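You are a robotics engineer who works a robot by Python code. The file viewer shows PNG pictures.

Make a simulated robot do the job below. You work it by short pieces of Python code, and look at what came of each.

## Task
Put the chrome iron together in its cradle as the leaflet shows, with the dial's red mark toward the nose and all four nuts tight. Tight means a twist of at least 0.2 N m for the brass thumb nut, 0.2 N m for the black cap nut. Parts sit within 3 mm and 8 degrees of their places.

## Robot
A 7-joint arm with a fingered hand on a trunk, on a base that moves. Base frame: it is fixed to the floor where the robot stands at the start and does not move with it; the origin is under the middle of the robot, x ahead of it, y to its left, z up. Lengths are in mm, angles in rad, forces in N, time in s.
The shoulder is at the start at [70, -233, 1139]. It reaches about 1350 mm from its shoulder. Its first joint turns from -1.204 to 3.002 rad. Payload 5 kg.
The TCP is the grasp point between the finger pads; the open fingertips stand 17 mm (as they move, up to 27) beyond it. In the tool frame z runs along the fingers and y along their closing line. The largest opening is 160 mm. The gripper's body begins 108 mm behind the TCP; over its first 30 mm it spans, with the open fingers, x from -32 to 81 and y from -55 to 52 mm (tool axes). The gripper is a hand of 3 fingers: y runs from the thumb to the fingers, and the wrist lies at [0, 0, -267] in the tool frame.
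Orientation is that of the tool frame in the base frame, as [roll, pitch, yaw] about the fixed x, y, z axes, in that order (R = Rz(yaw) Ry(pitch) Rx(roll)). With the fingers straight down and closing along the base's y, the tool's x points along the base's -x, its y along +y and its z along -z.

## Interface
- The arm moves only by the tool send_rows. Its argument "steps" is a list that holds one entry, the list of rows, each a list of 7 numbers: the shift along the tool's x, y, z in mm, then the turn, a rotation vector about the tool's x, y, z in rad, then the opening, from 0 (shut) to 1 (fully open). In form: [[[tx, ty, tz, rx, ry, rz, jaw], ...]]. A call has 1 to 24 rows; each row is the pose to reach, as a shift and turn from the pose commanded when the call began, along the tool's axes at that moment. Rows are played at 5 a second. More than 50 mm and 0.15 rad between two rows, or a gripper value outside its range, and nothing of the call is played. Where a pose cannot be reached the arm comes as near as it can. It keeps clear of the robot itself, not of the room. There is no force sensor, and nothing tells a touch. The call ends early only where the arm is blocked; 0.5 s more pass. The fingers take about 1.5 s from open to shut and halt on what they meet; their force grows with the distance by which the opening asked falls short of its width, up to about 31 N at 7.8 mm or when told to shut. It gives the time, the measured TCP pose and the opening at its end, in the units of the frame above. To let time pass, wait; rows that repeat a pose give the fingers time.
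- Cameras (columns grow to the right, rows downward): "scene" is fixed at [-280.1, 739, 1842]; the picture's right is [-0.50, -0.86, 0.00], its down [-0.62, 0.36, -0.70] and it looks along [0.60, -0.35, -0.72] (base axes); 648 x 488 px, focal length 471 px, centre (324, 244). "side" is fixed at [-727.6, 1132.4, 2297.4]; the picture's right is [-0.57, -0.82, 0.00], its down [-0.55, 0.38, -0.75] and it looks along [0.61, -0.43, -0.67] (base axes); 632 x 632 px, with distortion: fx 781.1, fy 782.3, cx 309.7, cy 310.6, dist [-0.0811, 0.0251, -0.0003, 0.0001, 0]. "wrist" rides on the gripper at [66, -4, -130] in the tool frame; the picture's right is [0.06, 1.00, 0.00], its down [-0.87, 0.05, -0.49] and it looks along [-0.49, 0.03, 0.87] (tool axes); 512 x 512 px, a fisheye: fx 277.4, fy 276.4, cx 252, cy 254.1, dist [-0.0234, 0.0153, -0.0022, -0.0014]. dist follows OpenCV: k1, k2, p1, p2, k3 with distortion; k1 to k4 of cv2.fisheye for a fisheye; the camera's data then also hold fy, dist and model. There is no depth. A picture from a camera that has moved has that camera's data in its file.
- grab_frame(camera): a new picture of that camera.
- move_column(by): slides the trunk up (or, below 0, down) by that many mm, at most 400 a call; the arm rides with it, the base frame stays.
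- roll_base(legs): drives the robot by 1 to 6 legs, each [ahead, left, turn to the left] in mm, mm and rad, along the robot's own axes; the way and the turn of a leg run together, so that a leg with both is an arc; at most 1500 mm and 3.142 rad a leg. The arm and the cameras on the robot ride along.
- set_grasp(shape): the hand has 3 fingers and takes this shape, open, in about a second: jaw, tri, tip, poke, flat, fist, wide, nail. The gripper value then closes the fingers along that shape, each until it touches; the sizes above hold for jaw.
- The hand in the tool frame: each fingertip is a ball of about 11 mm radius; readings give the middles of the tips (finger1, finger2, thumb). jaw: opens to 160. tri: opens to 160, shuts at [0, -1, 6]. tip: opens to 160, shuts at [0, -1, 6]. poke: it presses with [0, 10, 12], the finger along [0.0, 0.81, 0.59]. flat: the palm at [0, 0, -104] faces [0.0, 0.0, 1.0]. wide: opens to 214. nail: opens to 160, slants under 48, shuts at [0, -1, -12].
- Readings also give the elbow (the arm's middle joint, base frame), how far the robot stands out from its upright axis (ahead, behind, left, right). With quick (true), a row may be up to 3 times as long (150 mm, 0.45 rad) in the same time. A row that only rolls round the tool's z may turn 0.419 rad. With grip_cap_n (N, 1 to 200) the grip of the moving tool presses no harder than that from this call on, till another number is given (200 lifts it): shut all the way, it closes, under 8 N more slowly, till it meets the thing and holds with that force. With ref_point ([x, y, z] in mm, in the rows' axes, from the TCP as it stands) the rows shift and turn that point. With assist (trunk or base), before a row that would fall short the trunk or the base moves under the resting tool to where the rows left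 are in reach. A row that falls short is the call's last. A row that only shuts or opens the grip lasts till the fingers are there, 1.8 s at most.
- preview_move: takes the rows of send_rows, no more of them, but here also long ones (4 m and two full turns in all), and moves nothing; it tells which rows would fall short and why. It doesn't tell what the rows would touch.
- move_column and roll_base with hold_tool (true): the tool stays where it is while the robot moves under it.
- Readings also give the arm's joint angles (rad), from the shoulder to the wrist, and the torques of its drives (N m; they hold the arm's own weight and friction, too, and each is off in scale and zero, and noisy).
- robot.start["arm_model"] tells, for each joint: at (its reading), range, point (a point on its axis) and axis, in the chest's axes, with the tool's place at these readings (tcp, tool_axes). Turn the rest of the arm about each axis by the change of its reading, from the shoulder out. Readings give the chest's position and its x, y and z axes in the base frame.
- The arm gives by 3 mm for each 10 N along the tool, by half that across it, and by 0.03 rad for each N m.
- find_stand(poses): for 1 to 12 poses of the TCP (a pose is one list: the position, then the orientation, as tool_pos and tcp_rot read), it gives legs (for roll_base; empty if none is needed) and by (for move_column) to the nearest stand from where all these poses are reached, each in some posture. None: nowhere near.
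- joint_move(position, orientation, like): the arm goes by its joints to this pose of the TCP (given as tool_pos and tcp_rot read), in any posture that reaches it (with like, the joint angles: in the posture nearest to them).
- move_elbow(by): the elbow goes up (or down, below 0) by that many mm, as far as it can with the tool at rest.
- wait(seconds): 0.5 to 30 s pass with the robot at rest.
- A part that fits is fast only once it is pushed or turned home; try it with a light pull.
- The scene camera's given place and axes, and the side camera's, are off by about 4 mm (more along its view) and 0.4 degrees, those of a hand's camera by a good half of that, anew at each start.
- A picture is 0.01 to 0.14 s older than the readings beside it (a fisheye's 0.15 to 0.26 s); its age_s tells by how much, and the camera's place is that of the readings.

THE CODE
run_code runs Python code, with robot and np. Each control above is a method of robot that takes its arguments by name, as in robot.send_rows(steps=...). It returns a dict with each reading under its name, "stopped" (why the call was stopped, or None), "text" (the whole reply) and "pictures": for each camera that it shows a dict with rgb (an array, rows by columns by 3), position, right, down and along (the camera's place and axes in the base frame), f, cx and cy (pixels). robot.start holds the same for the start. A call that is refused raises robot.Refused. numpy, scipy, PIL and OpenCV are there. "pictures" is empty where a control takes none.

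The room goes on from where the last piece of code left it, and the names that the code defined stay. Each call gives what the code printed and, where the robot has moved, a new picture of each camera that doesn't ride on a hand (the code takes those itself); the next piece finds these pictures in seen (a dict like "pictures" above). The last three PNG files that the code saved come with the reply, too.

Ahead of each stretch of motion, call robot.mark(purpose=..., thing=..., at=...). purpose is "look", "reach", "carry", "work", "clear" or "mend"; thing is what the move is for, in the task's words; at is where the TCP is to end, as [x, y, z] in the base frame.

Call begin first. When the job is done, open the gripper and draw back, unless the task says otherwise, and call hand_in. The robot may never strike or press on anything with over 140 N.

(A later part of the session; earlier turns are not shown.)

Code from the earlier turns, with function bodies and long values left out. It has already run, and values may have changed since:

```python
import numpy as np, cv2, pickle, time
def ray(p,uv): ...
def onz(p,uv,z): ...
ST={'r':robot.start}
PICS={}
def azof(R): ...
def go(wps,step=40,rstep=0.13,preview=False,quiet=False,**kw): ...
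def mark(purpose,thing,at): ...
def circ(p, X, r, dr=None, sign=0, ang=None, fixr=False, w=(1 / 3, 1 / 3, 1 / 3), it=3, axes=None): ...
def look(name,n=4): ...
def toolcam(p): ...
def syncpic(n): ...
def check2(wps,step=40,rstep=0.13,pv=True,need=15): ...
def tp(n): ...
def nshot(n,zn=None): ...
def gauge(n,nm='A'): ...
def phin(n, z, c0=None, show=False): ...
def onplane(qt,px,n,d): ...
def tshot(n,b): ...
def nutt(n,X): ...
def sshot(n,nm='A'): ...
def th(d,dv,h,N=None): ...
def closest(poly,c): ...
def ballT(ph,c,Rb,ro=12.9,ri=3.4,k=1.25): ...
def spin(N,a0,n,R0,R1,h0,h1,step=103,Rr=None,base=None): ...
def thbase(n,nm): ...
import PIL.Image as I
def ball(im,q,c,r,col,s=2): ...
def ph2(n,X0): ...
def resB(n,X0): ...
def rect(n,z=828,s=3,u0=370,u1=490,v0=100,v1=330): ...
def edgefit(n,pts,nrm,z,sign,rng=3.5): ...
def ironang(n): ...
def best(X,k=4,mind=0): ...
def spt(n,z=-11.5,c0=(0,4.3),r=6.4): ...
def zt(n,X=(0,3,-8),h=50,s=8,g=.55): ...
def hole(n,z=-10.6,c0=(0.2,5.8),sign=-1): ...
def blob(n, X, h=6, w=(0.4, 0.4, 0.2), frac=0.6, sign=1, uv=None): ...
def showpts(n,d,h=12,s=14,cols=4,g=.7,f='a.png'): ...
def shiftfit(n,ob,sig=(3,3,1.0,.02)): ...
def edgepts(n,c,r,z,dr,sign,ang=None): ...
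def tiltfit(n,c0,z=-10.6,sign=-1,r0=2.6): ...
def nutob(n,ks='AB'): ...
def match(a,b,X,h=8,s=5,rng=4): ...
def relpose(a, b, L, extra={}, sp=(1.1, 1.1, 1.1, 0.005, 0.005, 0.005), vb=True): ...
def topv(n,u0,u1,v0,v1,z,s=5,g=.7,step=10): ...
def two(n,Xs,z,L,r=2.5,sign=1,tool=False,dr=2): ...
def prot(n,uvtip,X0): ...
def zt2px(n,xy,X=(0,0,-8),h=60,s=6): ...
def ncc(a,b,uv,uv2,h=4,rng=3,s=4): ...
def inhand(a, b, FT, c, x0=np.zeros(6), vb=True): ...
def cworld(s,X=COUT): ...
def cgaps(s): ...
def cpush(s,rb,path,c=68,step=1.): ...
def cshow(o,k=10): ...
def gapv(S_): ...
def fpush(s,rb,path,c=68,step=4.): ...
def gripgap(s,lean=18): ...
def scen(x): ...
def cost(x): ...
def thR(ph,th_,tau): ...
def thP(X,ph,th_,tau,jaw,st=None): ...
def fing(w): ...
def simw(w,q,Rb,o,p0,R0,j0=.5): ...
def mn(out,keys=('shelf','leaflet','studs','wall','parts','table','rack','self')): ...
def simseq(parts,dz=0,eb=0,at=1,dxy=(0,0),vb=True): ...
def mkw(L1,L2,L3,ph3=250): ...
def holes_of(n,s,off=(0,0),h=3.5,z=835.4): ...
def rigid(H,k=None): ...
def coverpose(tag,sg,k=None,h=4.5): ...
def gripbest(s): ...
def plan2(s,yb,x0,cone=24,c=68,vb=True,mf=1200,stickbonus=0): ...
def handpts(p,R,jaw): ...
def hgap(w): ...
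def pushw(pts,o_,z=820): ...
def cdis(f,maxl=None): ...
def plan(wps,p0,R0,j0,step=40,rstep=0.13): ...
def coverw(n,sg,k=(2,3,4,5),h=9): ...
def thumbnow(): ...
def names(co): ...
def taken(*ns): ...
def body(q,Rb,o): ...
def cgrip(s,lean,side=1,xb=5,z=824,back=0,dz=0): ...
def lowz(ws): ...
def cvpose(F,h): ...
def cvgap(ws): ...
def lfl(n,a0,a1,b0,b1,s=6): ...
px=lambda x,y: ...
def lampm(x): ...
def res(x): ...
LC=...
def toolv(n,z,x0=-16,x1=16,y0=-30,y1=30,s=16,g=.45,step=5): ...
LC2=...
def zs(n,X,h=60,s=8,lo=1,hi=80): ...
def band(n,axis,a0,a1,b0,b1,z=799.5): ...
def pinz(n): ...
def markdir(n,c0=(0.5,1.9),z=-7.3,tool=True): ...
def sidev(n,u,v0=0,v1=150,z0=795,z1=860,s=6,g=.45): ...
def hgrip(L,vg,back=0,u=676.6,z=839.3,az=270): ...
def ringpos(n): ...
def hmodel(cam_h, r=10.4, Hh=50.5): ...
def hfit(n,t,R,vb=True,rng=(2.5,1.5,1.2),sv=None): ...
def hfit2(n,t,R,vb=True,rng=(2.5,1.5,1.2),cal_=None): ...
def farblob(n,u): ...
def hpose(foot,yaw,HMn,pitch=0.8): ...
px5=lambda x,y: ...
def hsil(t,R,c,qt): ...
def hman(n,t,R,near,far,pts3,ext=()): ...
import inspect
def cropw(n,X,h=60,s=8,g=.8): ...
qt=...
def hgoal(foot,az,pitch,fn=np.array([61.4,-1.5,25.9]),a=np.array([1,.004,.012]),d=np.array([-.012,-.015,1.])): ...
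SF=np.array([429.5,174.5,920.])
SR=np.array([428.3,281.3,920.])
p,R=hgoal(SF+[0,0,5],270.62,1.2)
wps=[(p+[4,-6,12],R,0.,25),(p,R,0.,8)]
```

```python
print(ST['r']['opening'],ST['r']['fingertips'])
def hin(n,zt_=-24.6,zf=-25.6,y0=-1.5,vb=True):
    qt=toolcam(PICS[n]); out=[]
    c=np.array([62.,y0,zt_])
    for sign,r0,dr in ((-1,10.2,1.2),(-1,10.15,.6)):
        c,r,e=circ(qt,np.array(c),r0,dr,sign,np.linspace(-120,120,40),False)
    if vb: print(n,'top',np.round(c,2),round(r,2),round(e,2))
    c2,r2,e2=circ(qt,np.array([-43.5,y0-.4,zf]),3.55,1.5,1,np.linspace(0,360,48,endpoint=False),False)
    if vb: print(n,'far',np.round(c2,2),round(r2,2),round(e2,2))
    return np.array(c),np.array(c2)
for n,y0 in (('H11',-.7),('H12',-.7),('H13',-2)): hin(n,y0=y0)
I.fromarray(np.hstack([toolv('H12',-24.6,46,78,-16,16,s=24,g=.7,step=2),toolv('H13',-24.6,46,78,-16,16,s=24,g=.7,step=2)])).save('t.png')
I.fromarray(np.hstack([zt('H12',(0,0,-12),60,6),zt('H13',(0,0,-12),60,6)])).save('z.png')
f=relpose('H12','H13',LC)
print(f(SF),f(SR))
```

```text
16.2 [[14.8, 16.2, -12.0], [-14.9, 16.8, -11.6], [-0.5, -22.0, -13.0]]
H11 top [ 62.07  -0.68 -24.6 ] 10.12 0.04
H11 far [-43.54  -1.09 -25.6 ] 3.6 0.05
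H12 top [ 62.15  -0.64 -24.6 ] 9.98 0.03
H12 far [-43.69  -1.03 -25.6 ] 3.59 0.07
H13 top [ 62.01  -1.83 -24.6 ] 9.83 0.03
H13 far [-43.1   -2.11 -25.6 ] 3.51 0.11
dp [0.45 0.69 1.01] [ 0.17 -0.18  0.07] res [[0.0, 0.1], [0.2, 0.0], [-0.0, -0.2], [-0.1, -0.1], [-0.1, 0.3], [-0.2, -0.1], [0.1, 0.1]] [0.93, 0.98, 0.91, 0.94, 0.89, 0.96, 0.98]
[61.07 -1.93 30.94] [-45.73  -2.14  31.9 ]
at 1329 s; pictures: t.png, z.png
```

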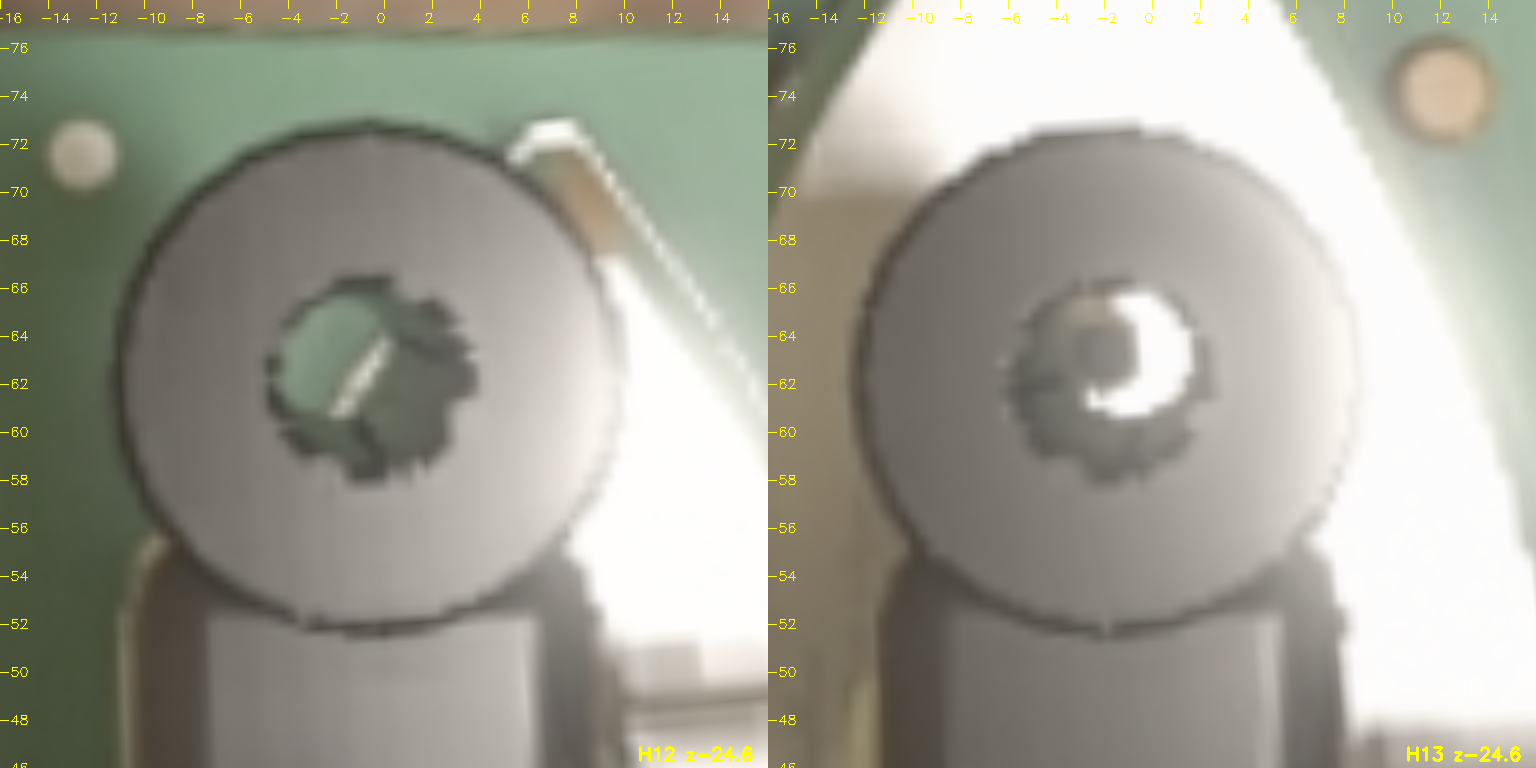

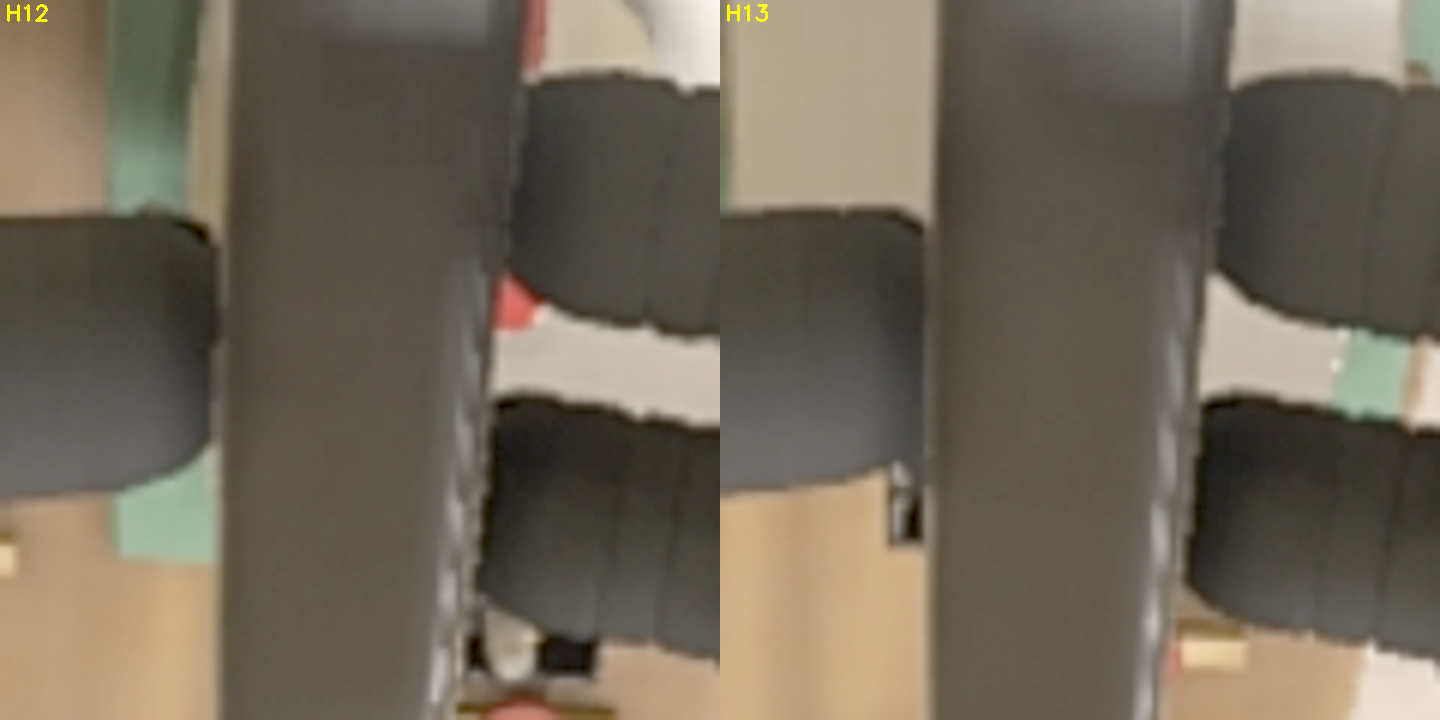

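```python
syncpic('H13')
def t2w(n,X): return PICS[n]['tp']+PICS[n]['tR']@np.array(X,float)
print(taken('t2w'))
F=t2w('H13',(61.2,-1.35,31)); Rr=t2w('H13',(-45.6,-1.6,31.9)); az=np.degrees(np.arctan2(*(F-Rr)[[1,0]]))%360; print(F,Rr,az)
HF=dict(fn=np.array([61.45,.05,26.3]),a=np.array([1,.0025,.007]),d=np.array([-.012,.038,1.]))
p,R=hgoal(F+[0,0,3],az,1.1,**HF); print(p,ST['cp'],azof(R),R[:,2])
go([(p,R,0.)]); look('H14')
print(ST['r']['opening'],ST['r']['fingertips'])
hin('H14',y0=-1.8)
I.fromarray(np.hstack([toolv('H13',25.9,52,72,-10,10,s=36,g=1,step=2),toolv('H14',25.9,52,72,-10,10,s=36,g=1,step=2)])).save('t.png')
f=relpose('H13','H14',LC); print(f(F),f(Rr))
```

```text
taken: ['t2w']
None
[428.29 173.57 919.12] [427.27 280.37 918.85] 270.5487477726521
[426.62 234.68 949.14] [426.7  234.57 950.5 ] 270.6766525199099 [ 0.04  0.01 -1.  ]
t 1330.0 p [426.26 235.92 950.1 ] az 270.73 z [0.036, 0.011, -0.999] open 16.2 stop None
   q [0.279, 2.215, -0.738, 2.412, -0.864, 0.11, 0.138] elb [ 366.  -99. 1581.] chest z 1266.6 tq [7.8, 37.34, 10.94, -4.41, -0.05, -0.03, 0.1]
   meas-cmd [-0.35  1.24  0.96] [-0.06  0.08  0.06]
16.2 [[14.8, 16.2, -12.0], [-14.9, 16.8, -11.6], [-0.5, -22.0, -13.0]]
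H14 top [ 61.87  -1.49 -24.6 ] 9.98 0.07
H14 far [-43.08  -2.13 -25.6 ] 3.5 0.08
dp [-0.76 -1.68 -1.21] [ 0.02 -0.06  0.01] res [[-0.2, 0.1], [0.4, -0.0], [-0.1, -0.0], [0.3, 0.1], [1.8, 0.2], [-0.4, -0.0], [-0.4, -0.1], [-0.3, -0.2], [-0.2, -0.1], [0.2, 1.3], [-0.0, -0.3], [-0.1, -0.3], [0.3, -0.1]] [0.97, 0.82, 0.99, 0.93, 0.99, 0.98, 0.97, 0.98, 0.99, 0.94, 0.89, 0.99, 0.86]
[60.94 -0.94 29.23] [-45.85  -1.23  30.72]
at 1331 s; pictures: scene, side, t.png
```

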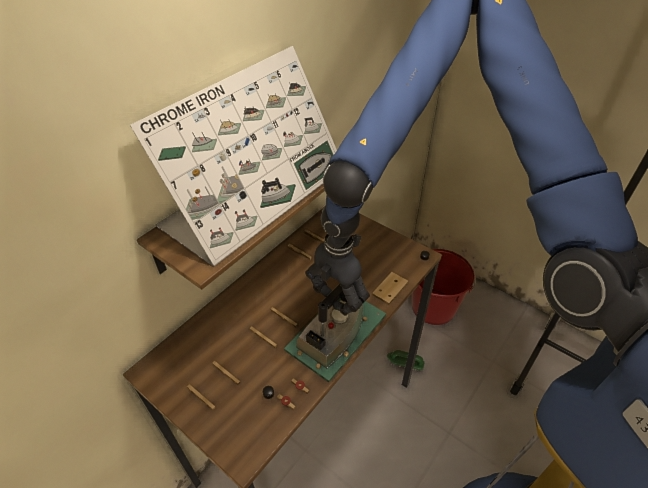

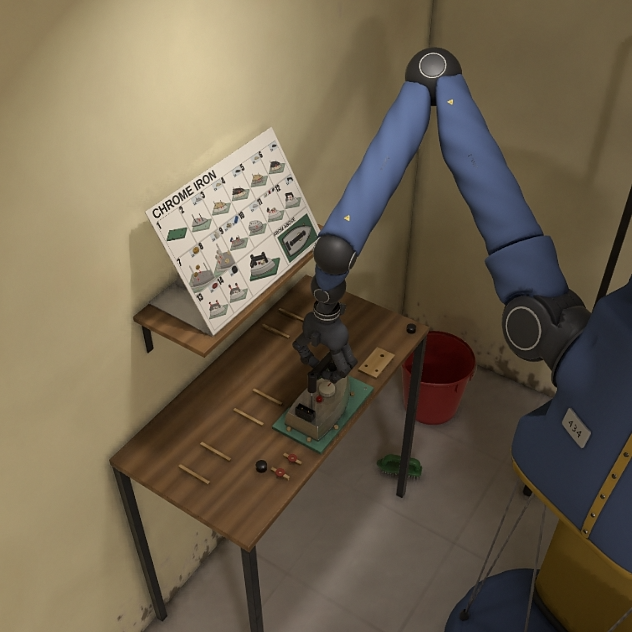

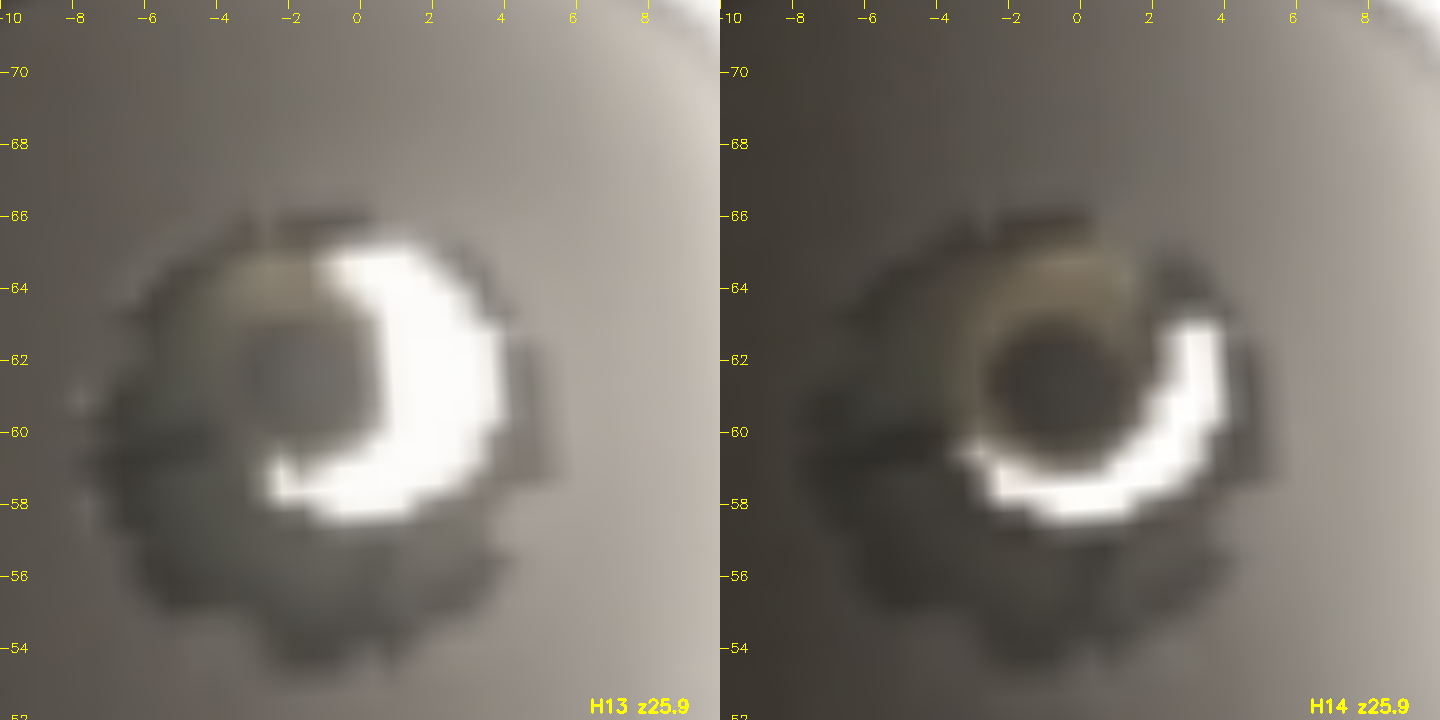

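```python
R=ST['cR']; p=ST['cp']+R@np.array([-.55,-.65,0])
go([(p+[0,0,-1],R,0.,3),(p+[0,0,-9],R,0.,3)]); look('H15')
print(ST['r']['opening'],ST['r']['fingertips'])
hin('H15',y0=-1.8)
I.fromarray(np.hstack([toolv('H14',25.9,52,72,-10,10,s=36,g=1,step=2),toolv('H15',25.9,52,72,-10,10,s=36,g=1,step=2)])).save('t.png')
f=relpose('H13','H15',LC); print(f(F),f(Rr))
```

```text
t 1331.6 p [425.38 236.69 940.2 ] az 270.73 z [0.036, 0.011, -0.999] open 15.5 stop None
   q [0.271, 2.197, -0.745, 2.409, -0.862, 0.087, 0.136] elb [ 372.  -99. 1572.] chest z 1266.6 tq [8.1, 38.16, 11.62, -4.43, -0.02, -0.16, 0.11]
   meas-cmd [-1.88  1.45  0.03] [-0.06  0.08  0.06]
15.5 [[14.8, 16.2, -12.0], [-15.1, 17.6, -12.5], [-0.2, -21.0, -12.1]]
H15 top [ 61.96  -1.34 -24.6 ] 9.82 0.04
H15 far [-42.54  -1.5  -25.6 ] 3.49 0.06
dp [-0.08 -1.21 -1.76] [-0.12 -0.06 -0.06] res [[-0.3, -0.1], [0.4, -0.2], [-0.2, -0.3], [0.2, 0.0], [2.5, 0.8], [-0.6, -0.1], [-0.2, -0.3], [0.2, -0.0], [0.0, -0.2], [0.4, 0.1], [-0.4, 0.1], [0.2, -0.7], [-2.6, 3.3]] [0.96, 0.83, 0.99, 0.95, 0.99, 0.97, 0.97, 0.97, 0.97, 0.83, 0.75, 0.85, 0.84]
[61.84 -1.11 19.23] [-44.96  -1.3   20.45]
at 1332 s; pictures: scene, side, t.png
```

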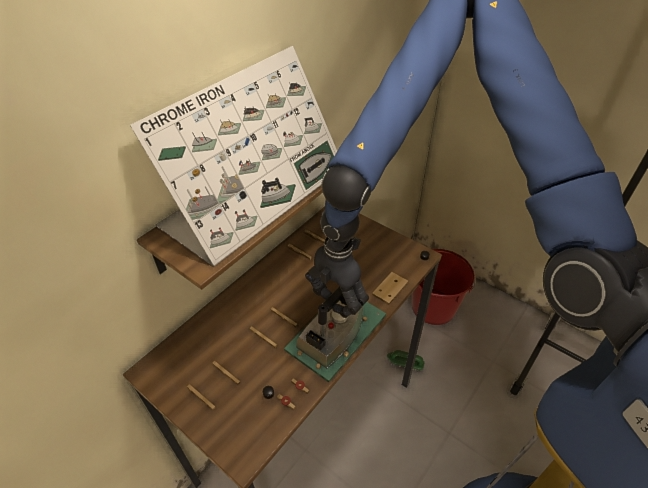

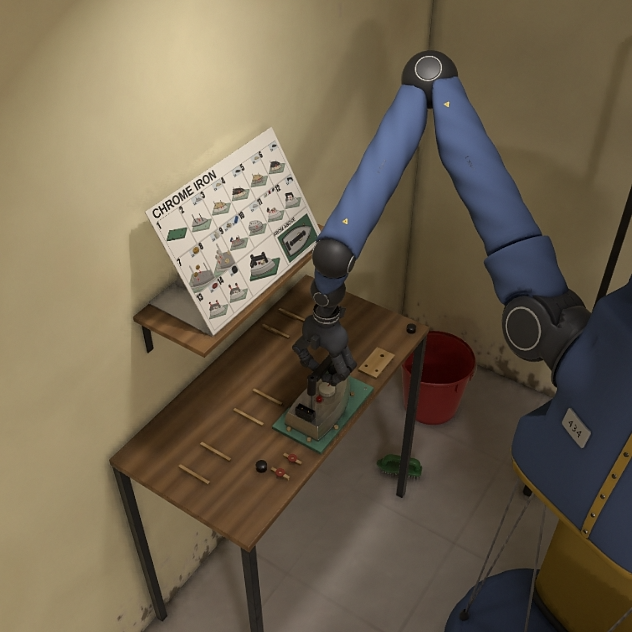

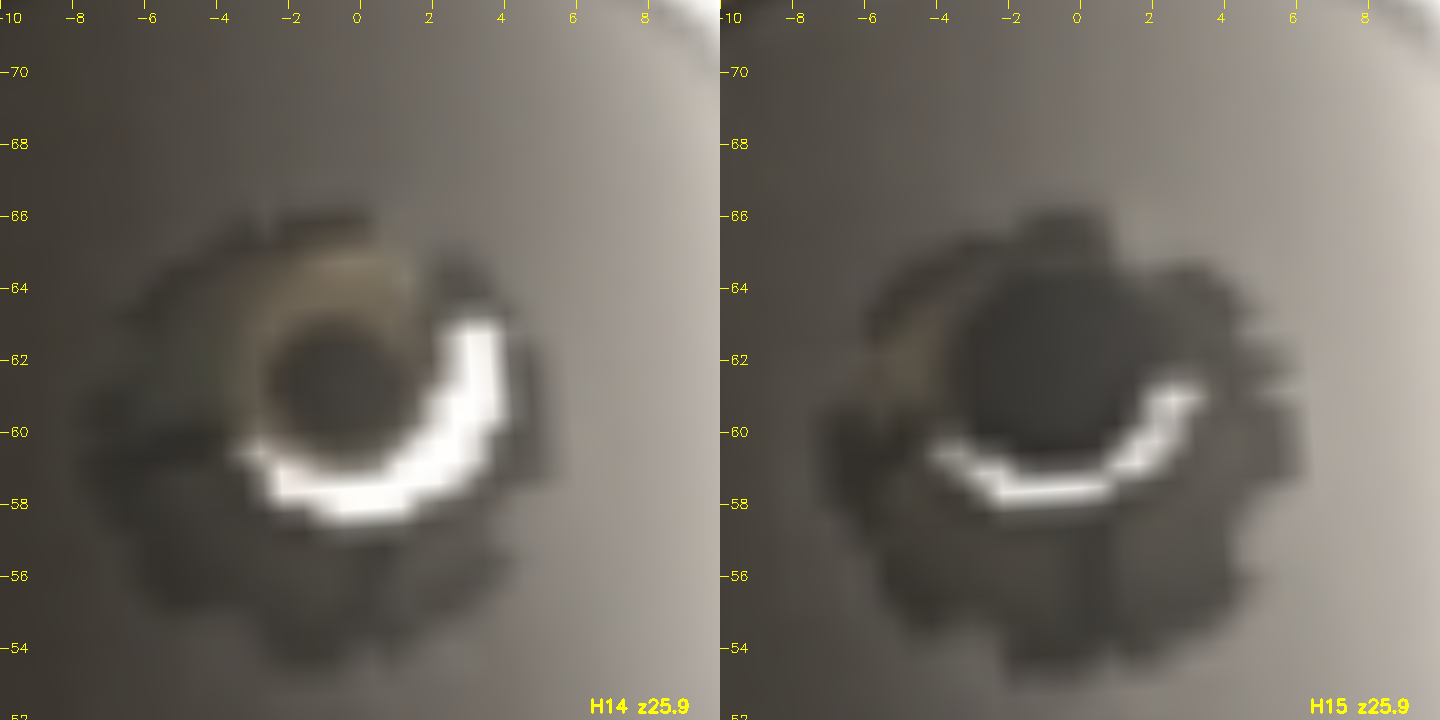

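```python
HF=dict(fn=np.array([61.75,-.65,26.5]),a=np.array([1,.002,.003]),d=np.array([-.004,.018,1.]))
foot=ST['cp']+ST['cR']@HF['fn']; print(foot)
p1,R1=hgoal(foot+[0,0,-10],az,.2,**HF); p2,R2=hgoal(foot+[0,0,-46],az,.1,**HF); print(p1,p2,azof(R2),R2[:,2])
go([(p1,R1,0.,4),(p2,R2,0.,6)]); look('H16')
print(ST['r']['opening'],ST['r']['fingertips'])
hin('H16',y0=-1.4)
I.fromarray(PICS['H16']['rgb'].astype(np.uint8)).resize((1024,1024),I.BICUBIC).save('w.png')
f=relpose('H13','H16',LC); print(f(F),f(Rr))
```

```text
[429.64 173.84 912.97]
[427.8  235.56 929.48] [427.8  235.6  893.37] 270.66022590011835 [ 0.02 -0.   -1.  ]
t 1334.5 p [427.57 236.81 892.  ] az 270.73 z [0.022, 0.001, -1.0] open 15.5 stop None
   q [0.223, 2.114, -0.77, 2.379, -0.859, 0.017, 0.122] elb [ 404.  -86. 1535.] chest z 1266.6 tq [9.55, 40.14, 12.03, -2.8, 0.0, -0.17, 0.12]
   meas-cmd [-0.23  1.2  -1.37] [ 0.13 -0.2   0.07]
15.5 [[14.8, 16.2, -12.0], [-15.1, 17.6, -12.5], [-0.2, -21.0, -12.1]]
H16 top [ 61.94  -1.39 -24.6 ] 9.95 0.03
H16 far [-43.04  -2.61 -25.6 ] 3.14 0.12
dp [ 0.34 -1.17  0.38] [-0.13  0.12 -0.11] res [[-0.1, -0.0], [-0.3, -0.3], [0.3, 0.0], [0.2, 0.2], [-0.2, -0.2], [0.0, -0.0], [0.9, -0.3], [-2.0, 0.6], [0.1, 0.0]] [0.97, 0.98, 0.98, 0.95, 0.98, 0.98, 0.73, 0.67, 0.97]
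[ 62.1   -0.23 -26.46] [-44.7   -0.35 -26.33]
at 1335 s; pictures: scene, side, w.png
```

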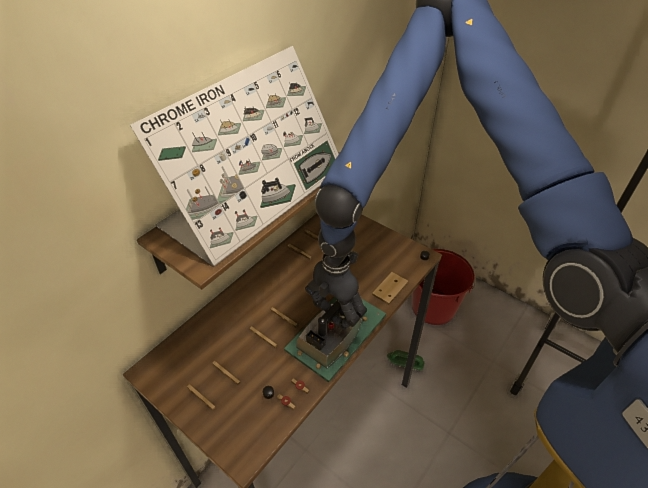

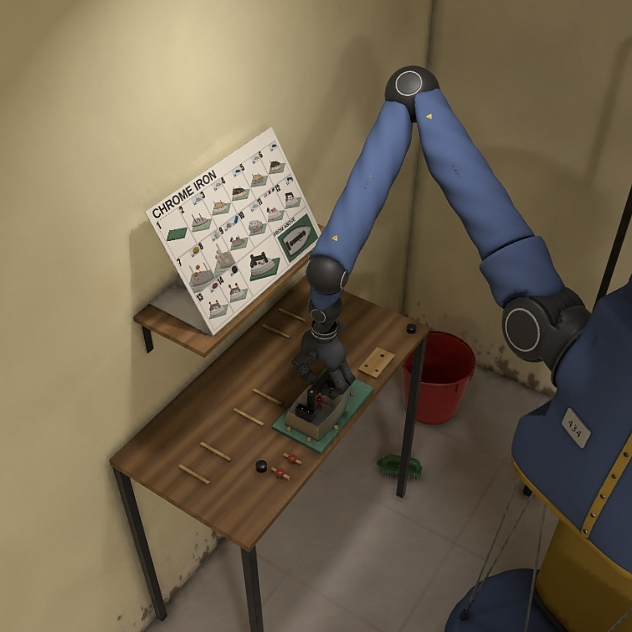

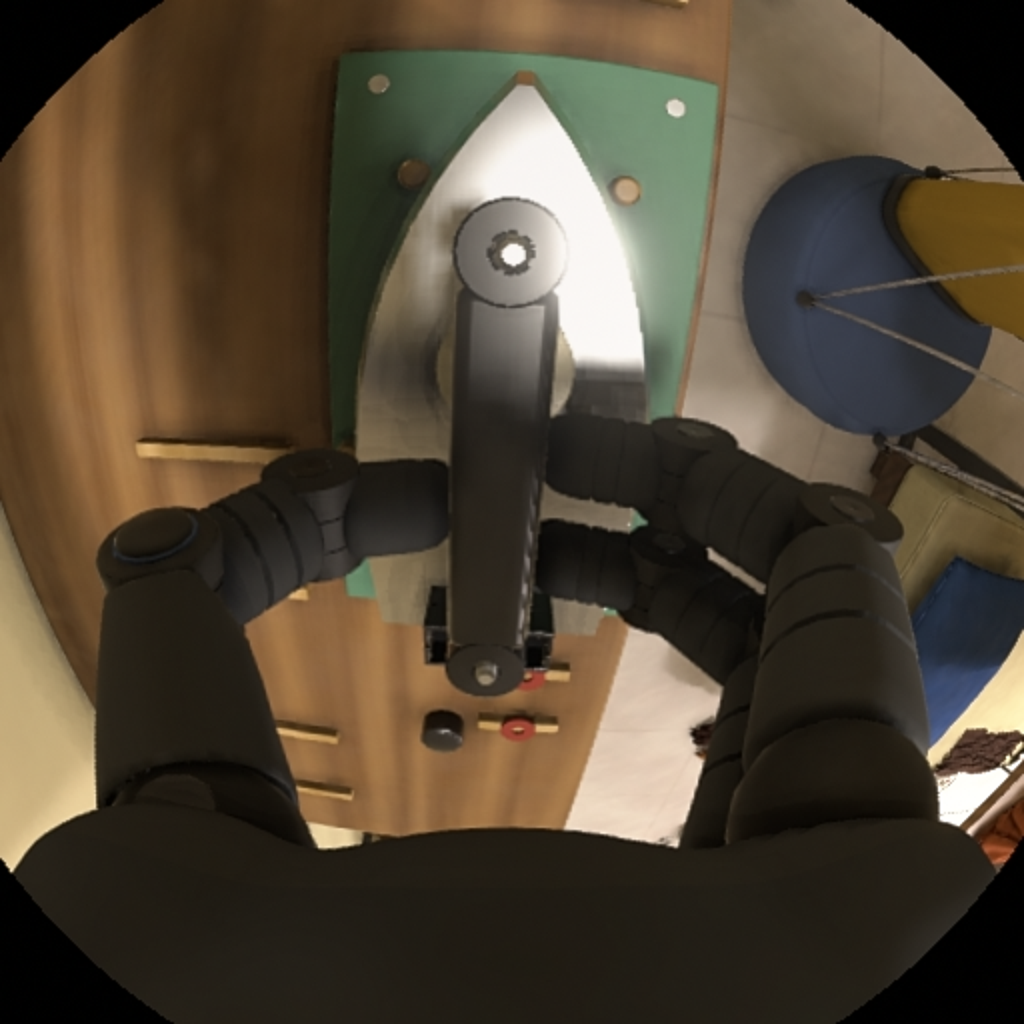

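```python
R=ST['cR']; p=ST['cp']+R@np.array([0,.4,0])+[0,0,-12.5]
go([(p,R,0.,4)]); look('H17')
print(ST['r']['opening'],ST['r']['fingertips'])
hin('H17',y0=-1.4)
I.fromarray(PICS['H17']['rgb'].astype(np.uint8)).resize((1024,1024),I.BICUBIC).save('w.png')
f=relpose('H16','H17',LC); 
f16=relpose('H13','H16',LC,vb=False); F16,R16=t2w('H16',f16(F)),t2w('H16',f16(Rr)); print(f(F16),f(R16))
I.fromarray(np.hstack([toolv('H16',-24.2,-60,-28,-16,16,s=24,g=.6,step=2),toolv('H17',-24.2,-60,-28,-16,16,s=24,g=.6,step=2)])).save('t.png')
```

```text
t 1336.2 p [426.97 237.47 881.5 ] az 270.68 z [0.022, 0.002, -1.0] open 16.3 stop None
   q [0.215, 2.096, -0.777, 2.372, -0.855, -0.003, 0.119] elb [ 412.  -85. 1526.] chest z 1266.7 tq [7.16, 37.43, 9.82, -1.65, 0.3, 0.08, 0.14]
   meas-cmd [-0.43  1.87  0.63] [ 0.19 -0.2   0.02]
16.3 [[14.8, 16.2, -12.0], [-14.8, 17.1, -11.5], [-0.4, -20.9, -14.1]]
H17 top [ 61.89  -1.56 -24.6 ] 10.07 0.05
H17 far [-43.1   -2.33 -25.6 ] 3.06 0.16
dp [ 0.48 -0.65  0.56] [-0.02 -0.1   0.  ] res [[-0.3, -0.3], [0.1, -0.1], [-0.3, -0.1], [-0.2, 0.0], [3.6, 3.5], [-0.1, -0.1], [0.0, -0.1], [2.5, -0.0], [-0.1, -0.2], [-0.2, 0.4], [-0.2, 0.0], [-0.1, 0.2], [-0.0, -0.2]] [0.96, 0.94, 0.99, 0.99, 1.0, 0.98, 0.97, 0.86, 0.99, 0.99, 0.99, 0.96, 0.98]
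[ 62.22  -0.59 -36.57] [-44.59  -0.72 -36.48]
at 1337 s; pictures: scene, side, w.png, t.png
```

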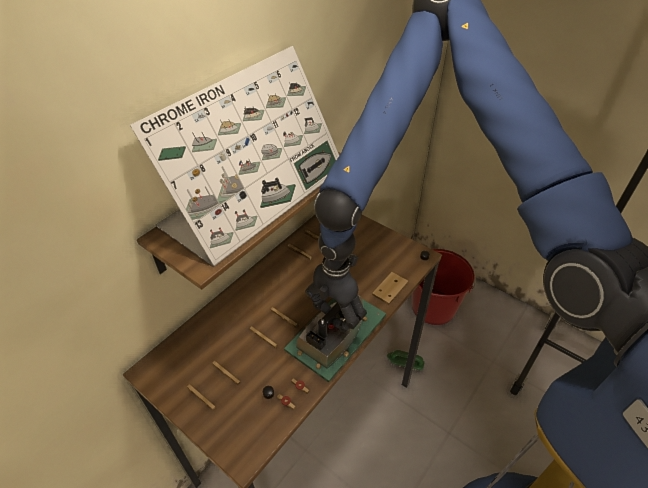

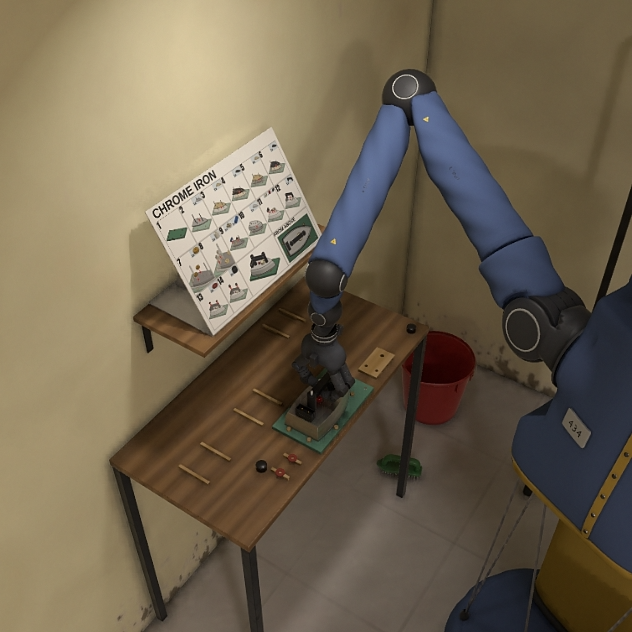

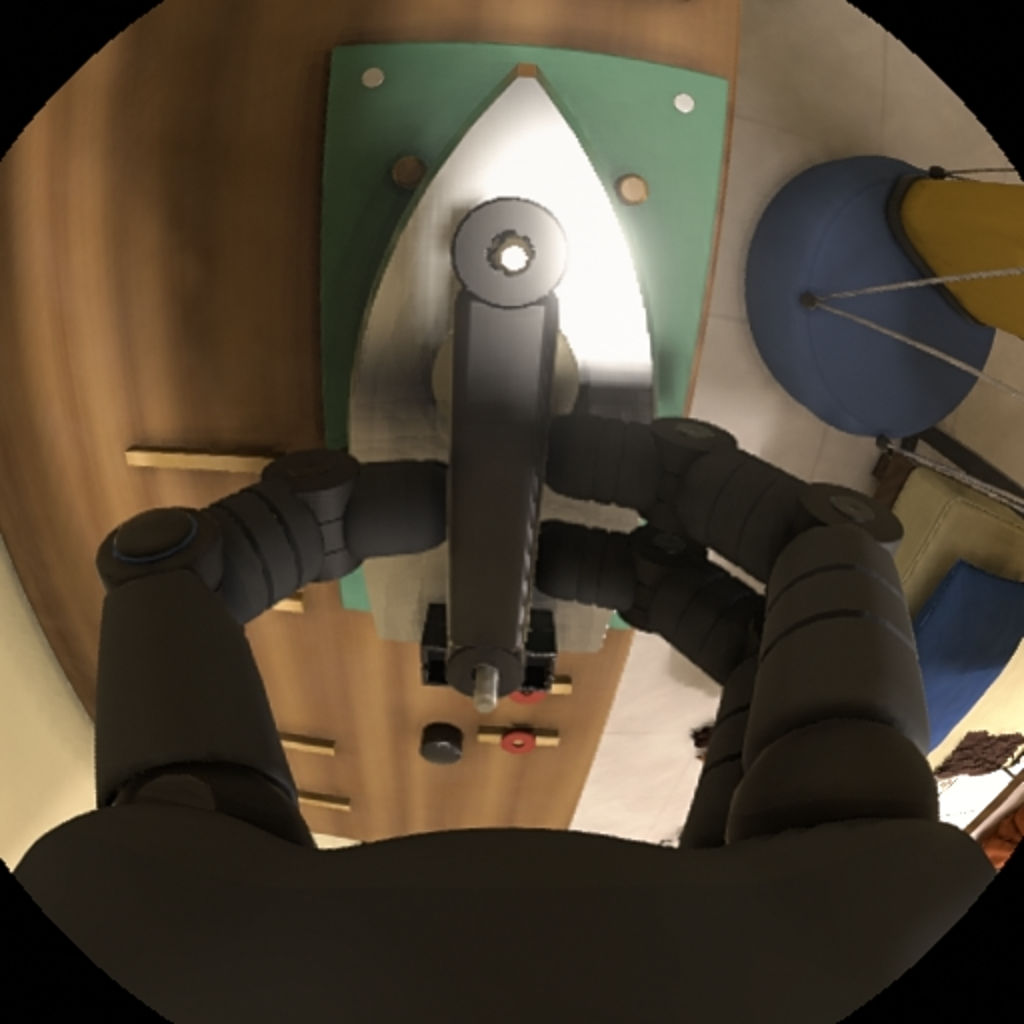

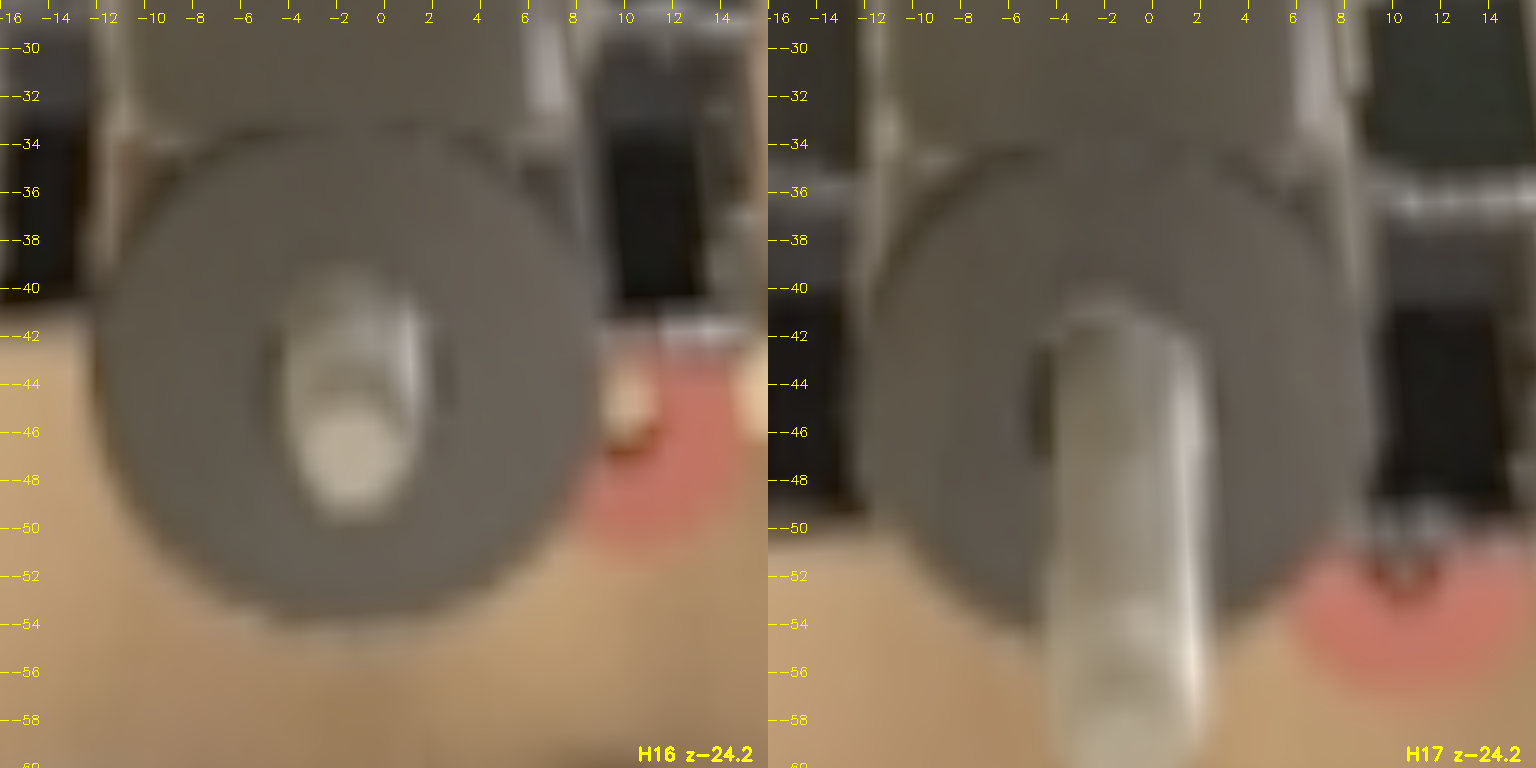

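```python
mark('clear','handle',ST['cp']+[0,0,70])
go([(ST['cp'],ST['cR'],.14),(ST['cp'],ST['cR'],.22)]); look('H18')
print(ST['r']['opening'],ST['r']['fingertips'])
I.fromarray(np.hstack([toolv('H17',-24.2,-66,-30,-16,16,s=22,g=.6,step=2),toolv('H18',-24.2,-66,-30,-16,16,s=22,g=.6,step=2)])).save('t.png')
f=relpose('H17','H18',LC)
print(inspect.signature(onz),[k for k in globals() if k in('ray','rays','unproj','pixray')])
I.fromarray((255*(PICS['H9']['rgb'][190:420,10:500]/255.)**.5).astype(np.uint8)).resize((1470,690),I.BICUBIC).save('z.png')
```

```text
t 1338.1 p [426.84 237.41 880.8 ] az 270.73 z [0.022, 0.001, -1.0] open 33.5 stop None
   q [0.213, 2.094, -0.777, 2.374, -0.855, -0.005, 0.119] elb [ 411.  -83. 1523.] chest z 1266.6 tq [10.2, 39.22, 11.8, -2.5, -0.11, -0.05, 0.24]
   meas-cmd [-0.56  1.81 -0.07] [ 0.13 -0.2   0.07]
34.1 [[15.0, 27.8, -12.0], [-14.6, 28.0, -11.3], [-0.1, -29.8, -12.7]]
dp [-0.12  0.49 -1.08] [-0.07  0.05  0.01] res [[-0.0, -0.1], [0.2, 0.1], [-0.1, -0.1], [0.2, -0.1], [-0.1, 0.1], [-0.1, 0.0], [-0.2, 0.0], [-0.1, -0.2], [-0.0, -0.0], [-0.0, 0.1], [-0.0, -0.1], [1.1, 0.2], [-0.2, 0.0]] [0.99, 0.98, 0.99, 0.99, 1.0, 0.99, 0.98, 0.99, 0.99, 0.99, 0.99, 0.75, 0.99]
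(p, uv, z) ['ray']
at 1339 s; pictures: scene, side, t.png, z.png
```

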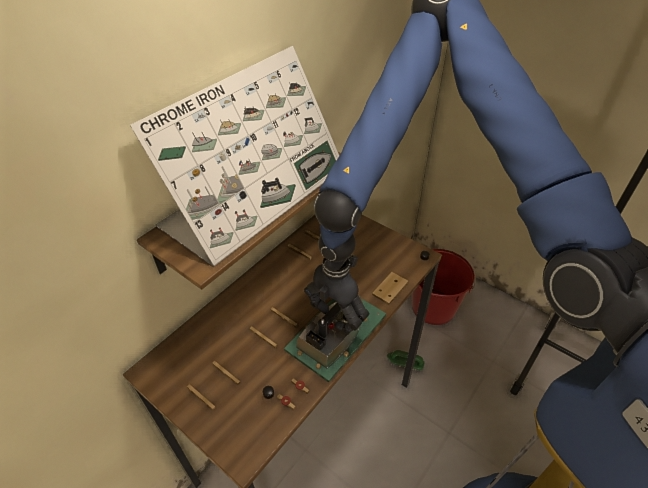

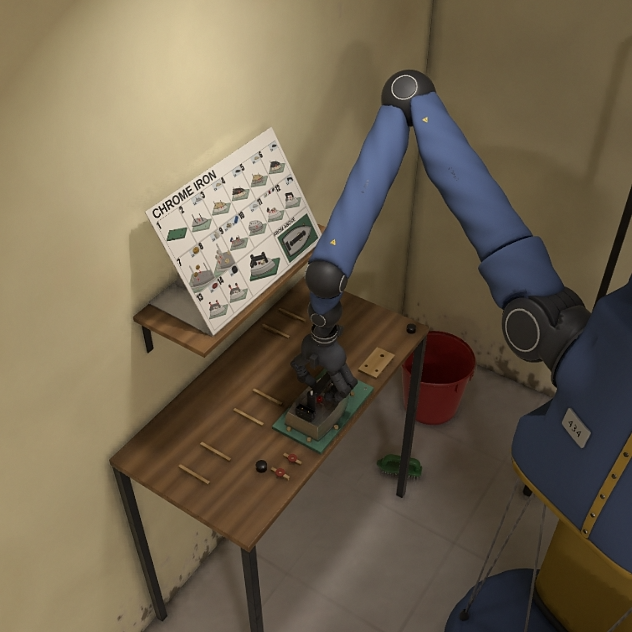

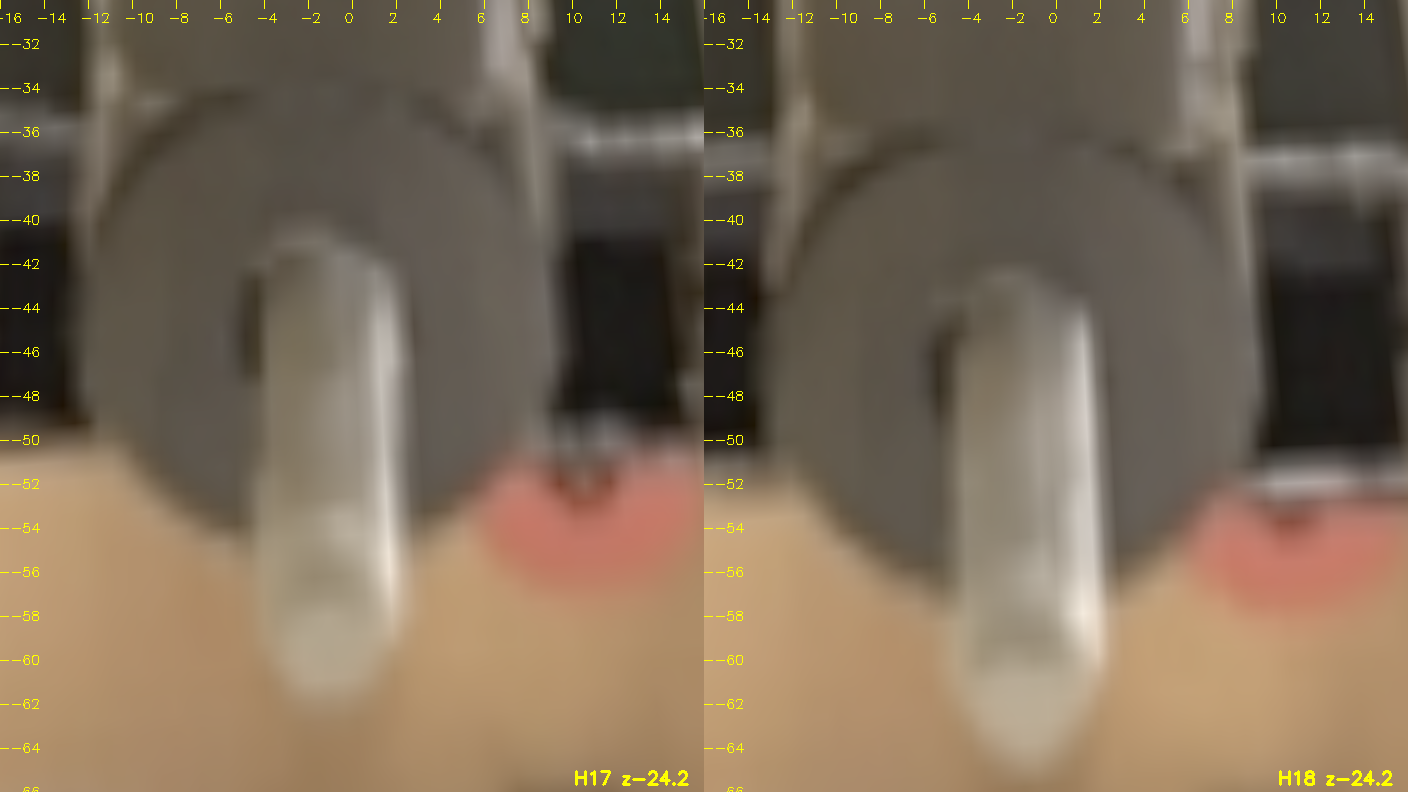

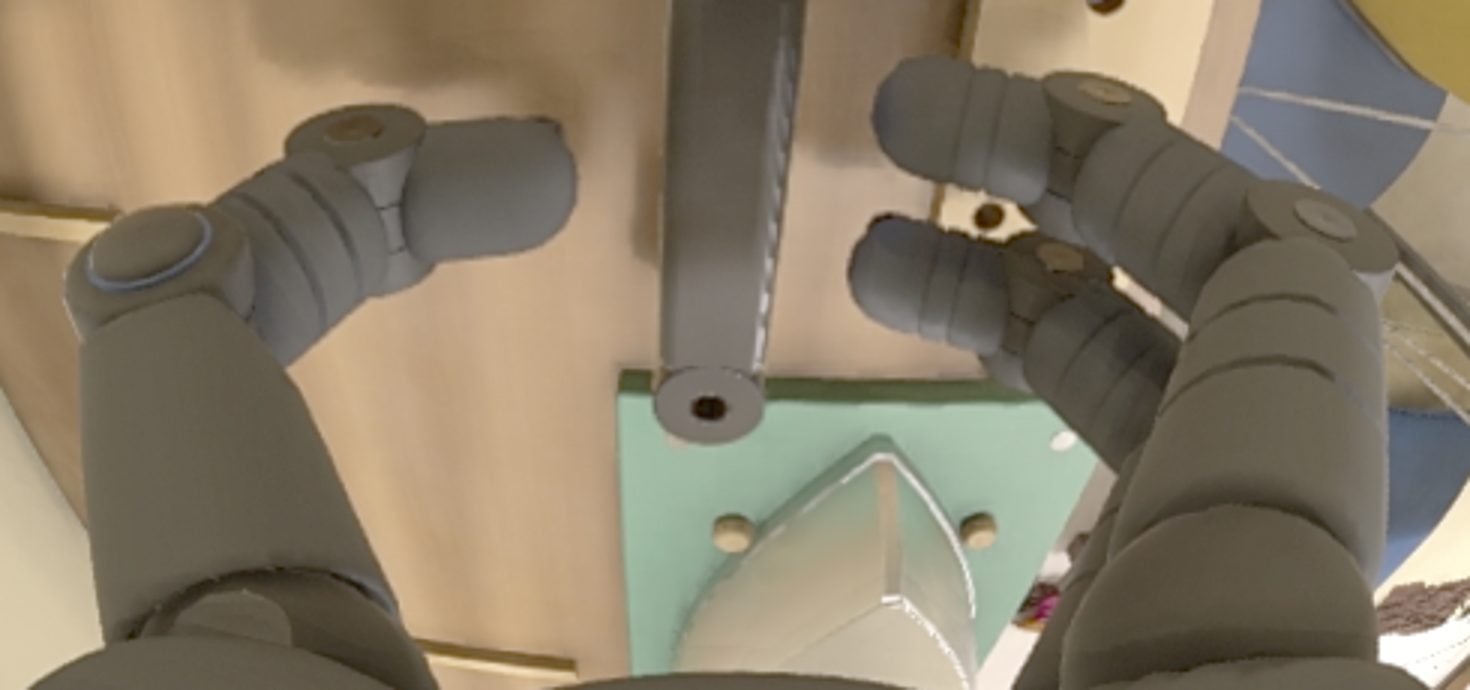

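```python
qt=toolcam(PICS['H9']); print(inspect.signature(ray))
def onx(q,uv,x):
    d=np.ravel(ray(q,np.array(uv,float))); o=np.array(q['position']); return o+d*(x-o[0])/d[0]
for nm,uv,xs in [('th dist',(128.3,232.7),(11,13,15)),('th mid',(59,271),(13,15,17)),('f1 dist',(378,221),(25,27,29)),('f2 dist',(363.3,275.7),(-5,-3,-1)),('f1 mid',(451.7,262.7),(26,28,30))]:
    print(nm,[onx(qt,uv,x).round(1).tolist() for x in xs])
I.fromarray(np.hstack([topv('H18',350,490,310,480,806,s=5,g=.7),topv('z21',350,490,310,480,806,s=5,g=.7)])).save('t.png')
I.fromarray(np.hstack([topv('H18',350,490,290,360,855,s=5,g=.7),topv('z21',350,490,290,360,855,s=5,g=.7)])).save('t2.png')
for n in ('z16','z21','z22'): print(n,PICS[n]['tp'].round(0),round(azof(PICS[n]['tR'])))
```

```text
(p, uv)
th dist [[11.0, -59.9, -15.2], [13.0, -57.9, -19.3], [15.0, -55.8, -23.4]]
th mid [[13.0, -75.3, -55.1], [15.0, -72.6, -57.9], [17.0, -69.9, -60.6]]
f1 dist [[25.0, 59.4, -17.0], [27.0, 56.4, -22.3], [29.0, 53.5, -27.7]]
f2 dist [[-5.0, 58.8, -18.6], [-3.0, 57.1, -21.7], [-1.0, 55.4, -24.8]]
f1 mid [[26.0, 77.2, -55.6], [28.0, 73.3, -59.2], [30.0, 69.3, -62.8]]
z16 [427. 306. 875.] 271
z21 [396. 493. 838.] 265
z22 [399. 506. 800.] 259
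at 1339 s; pictures: t.png, t2.png
```

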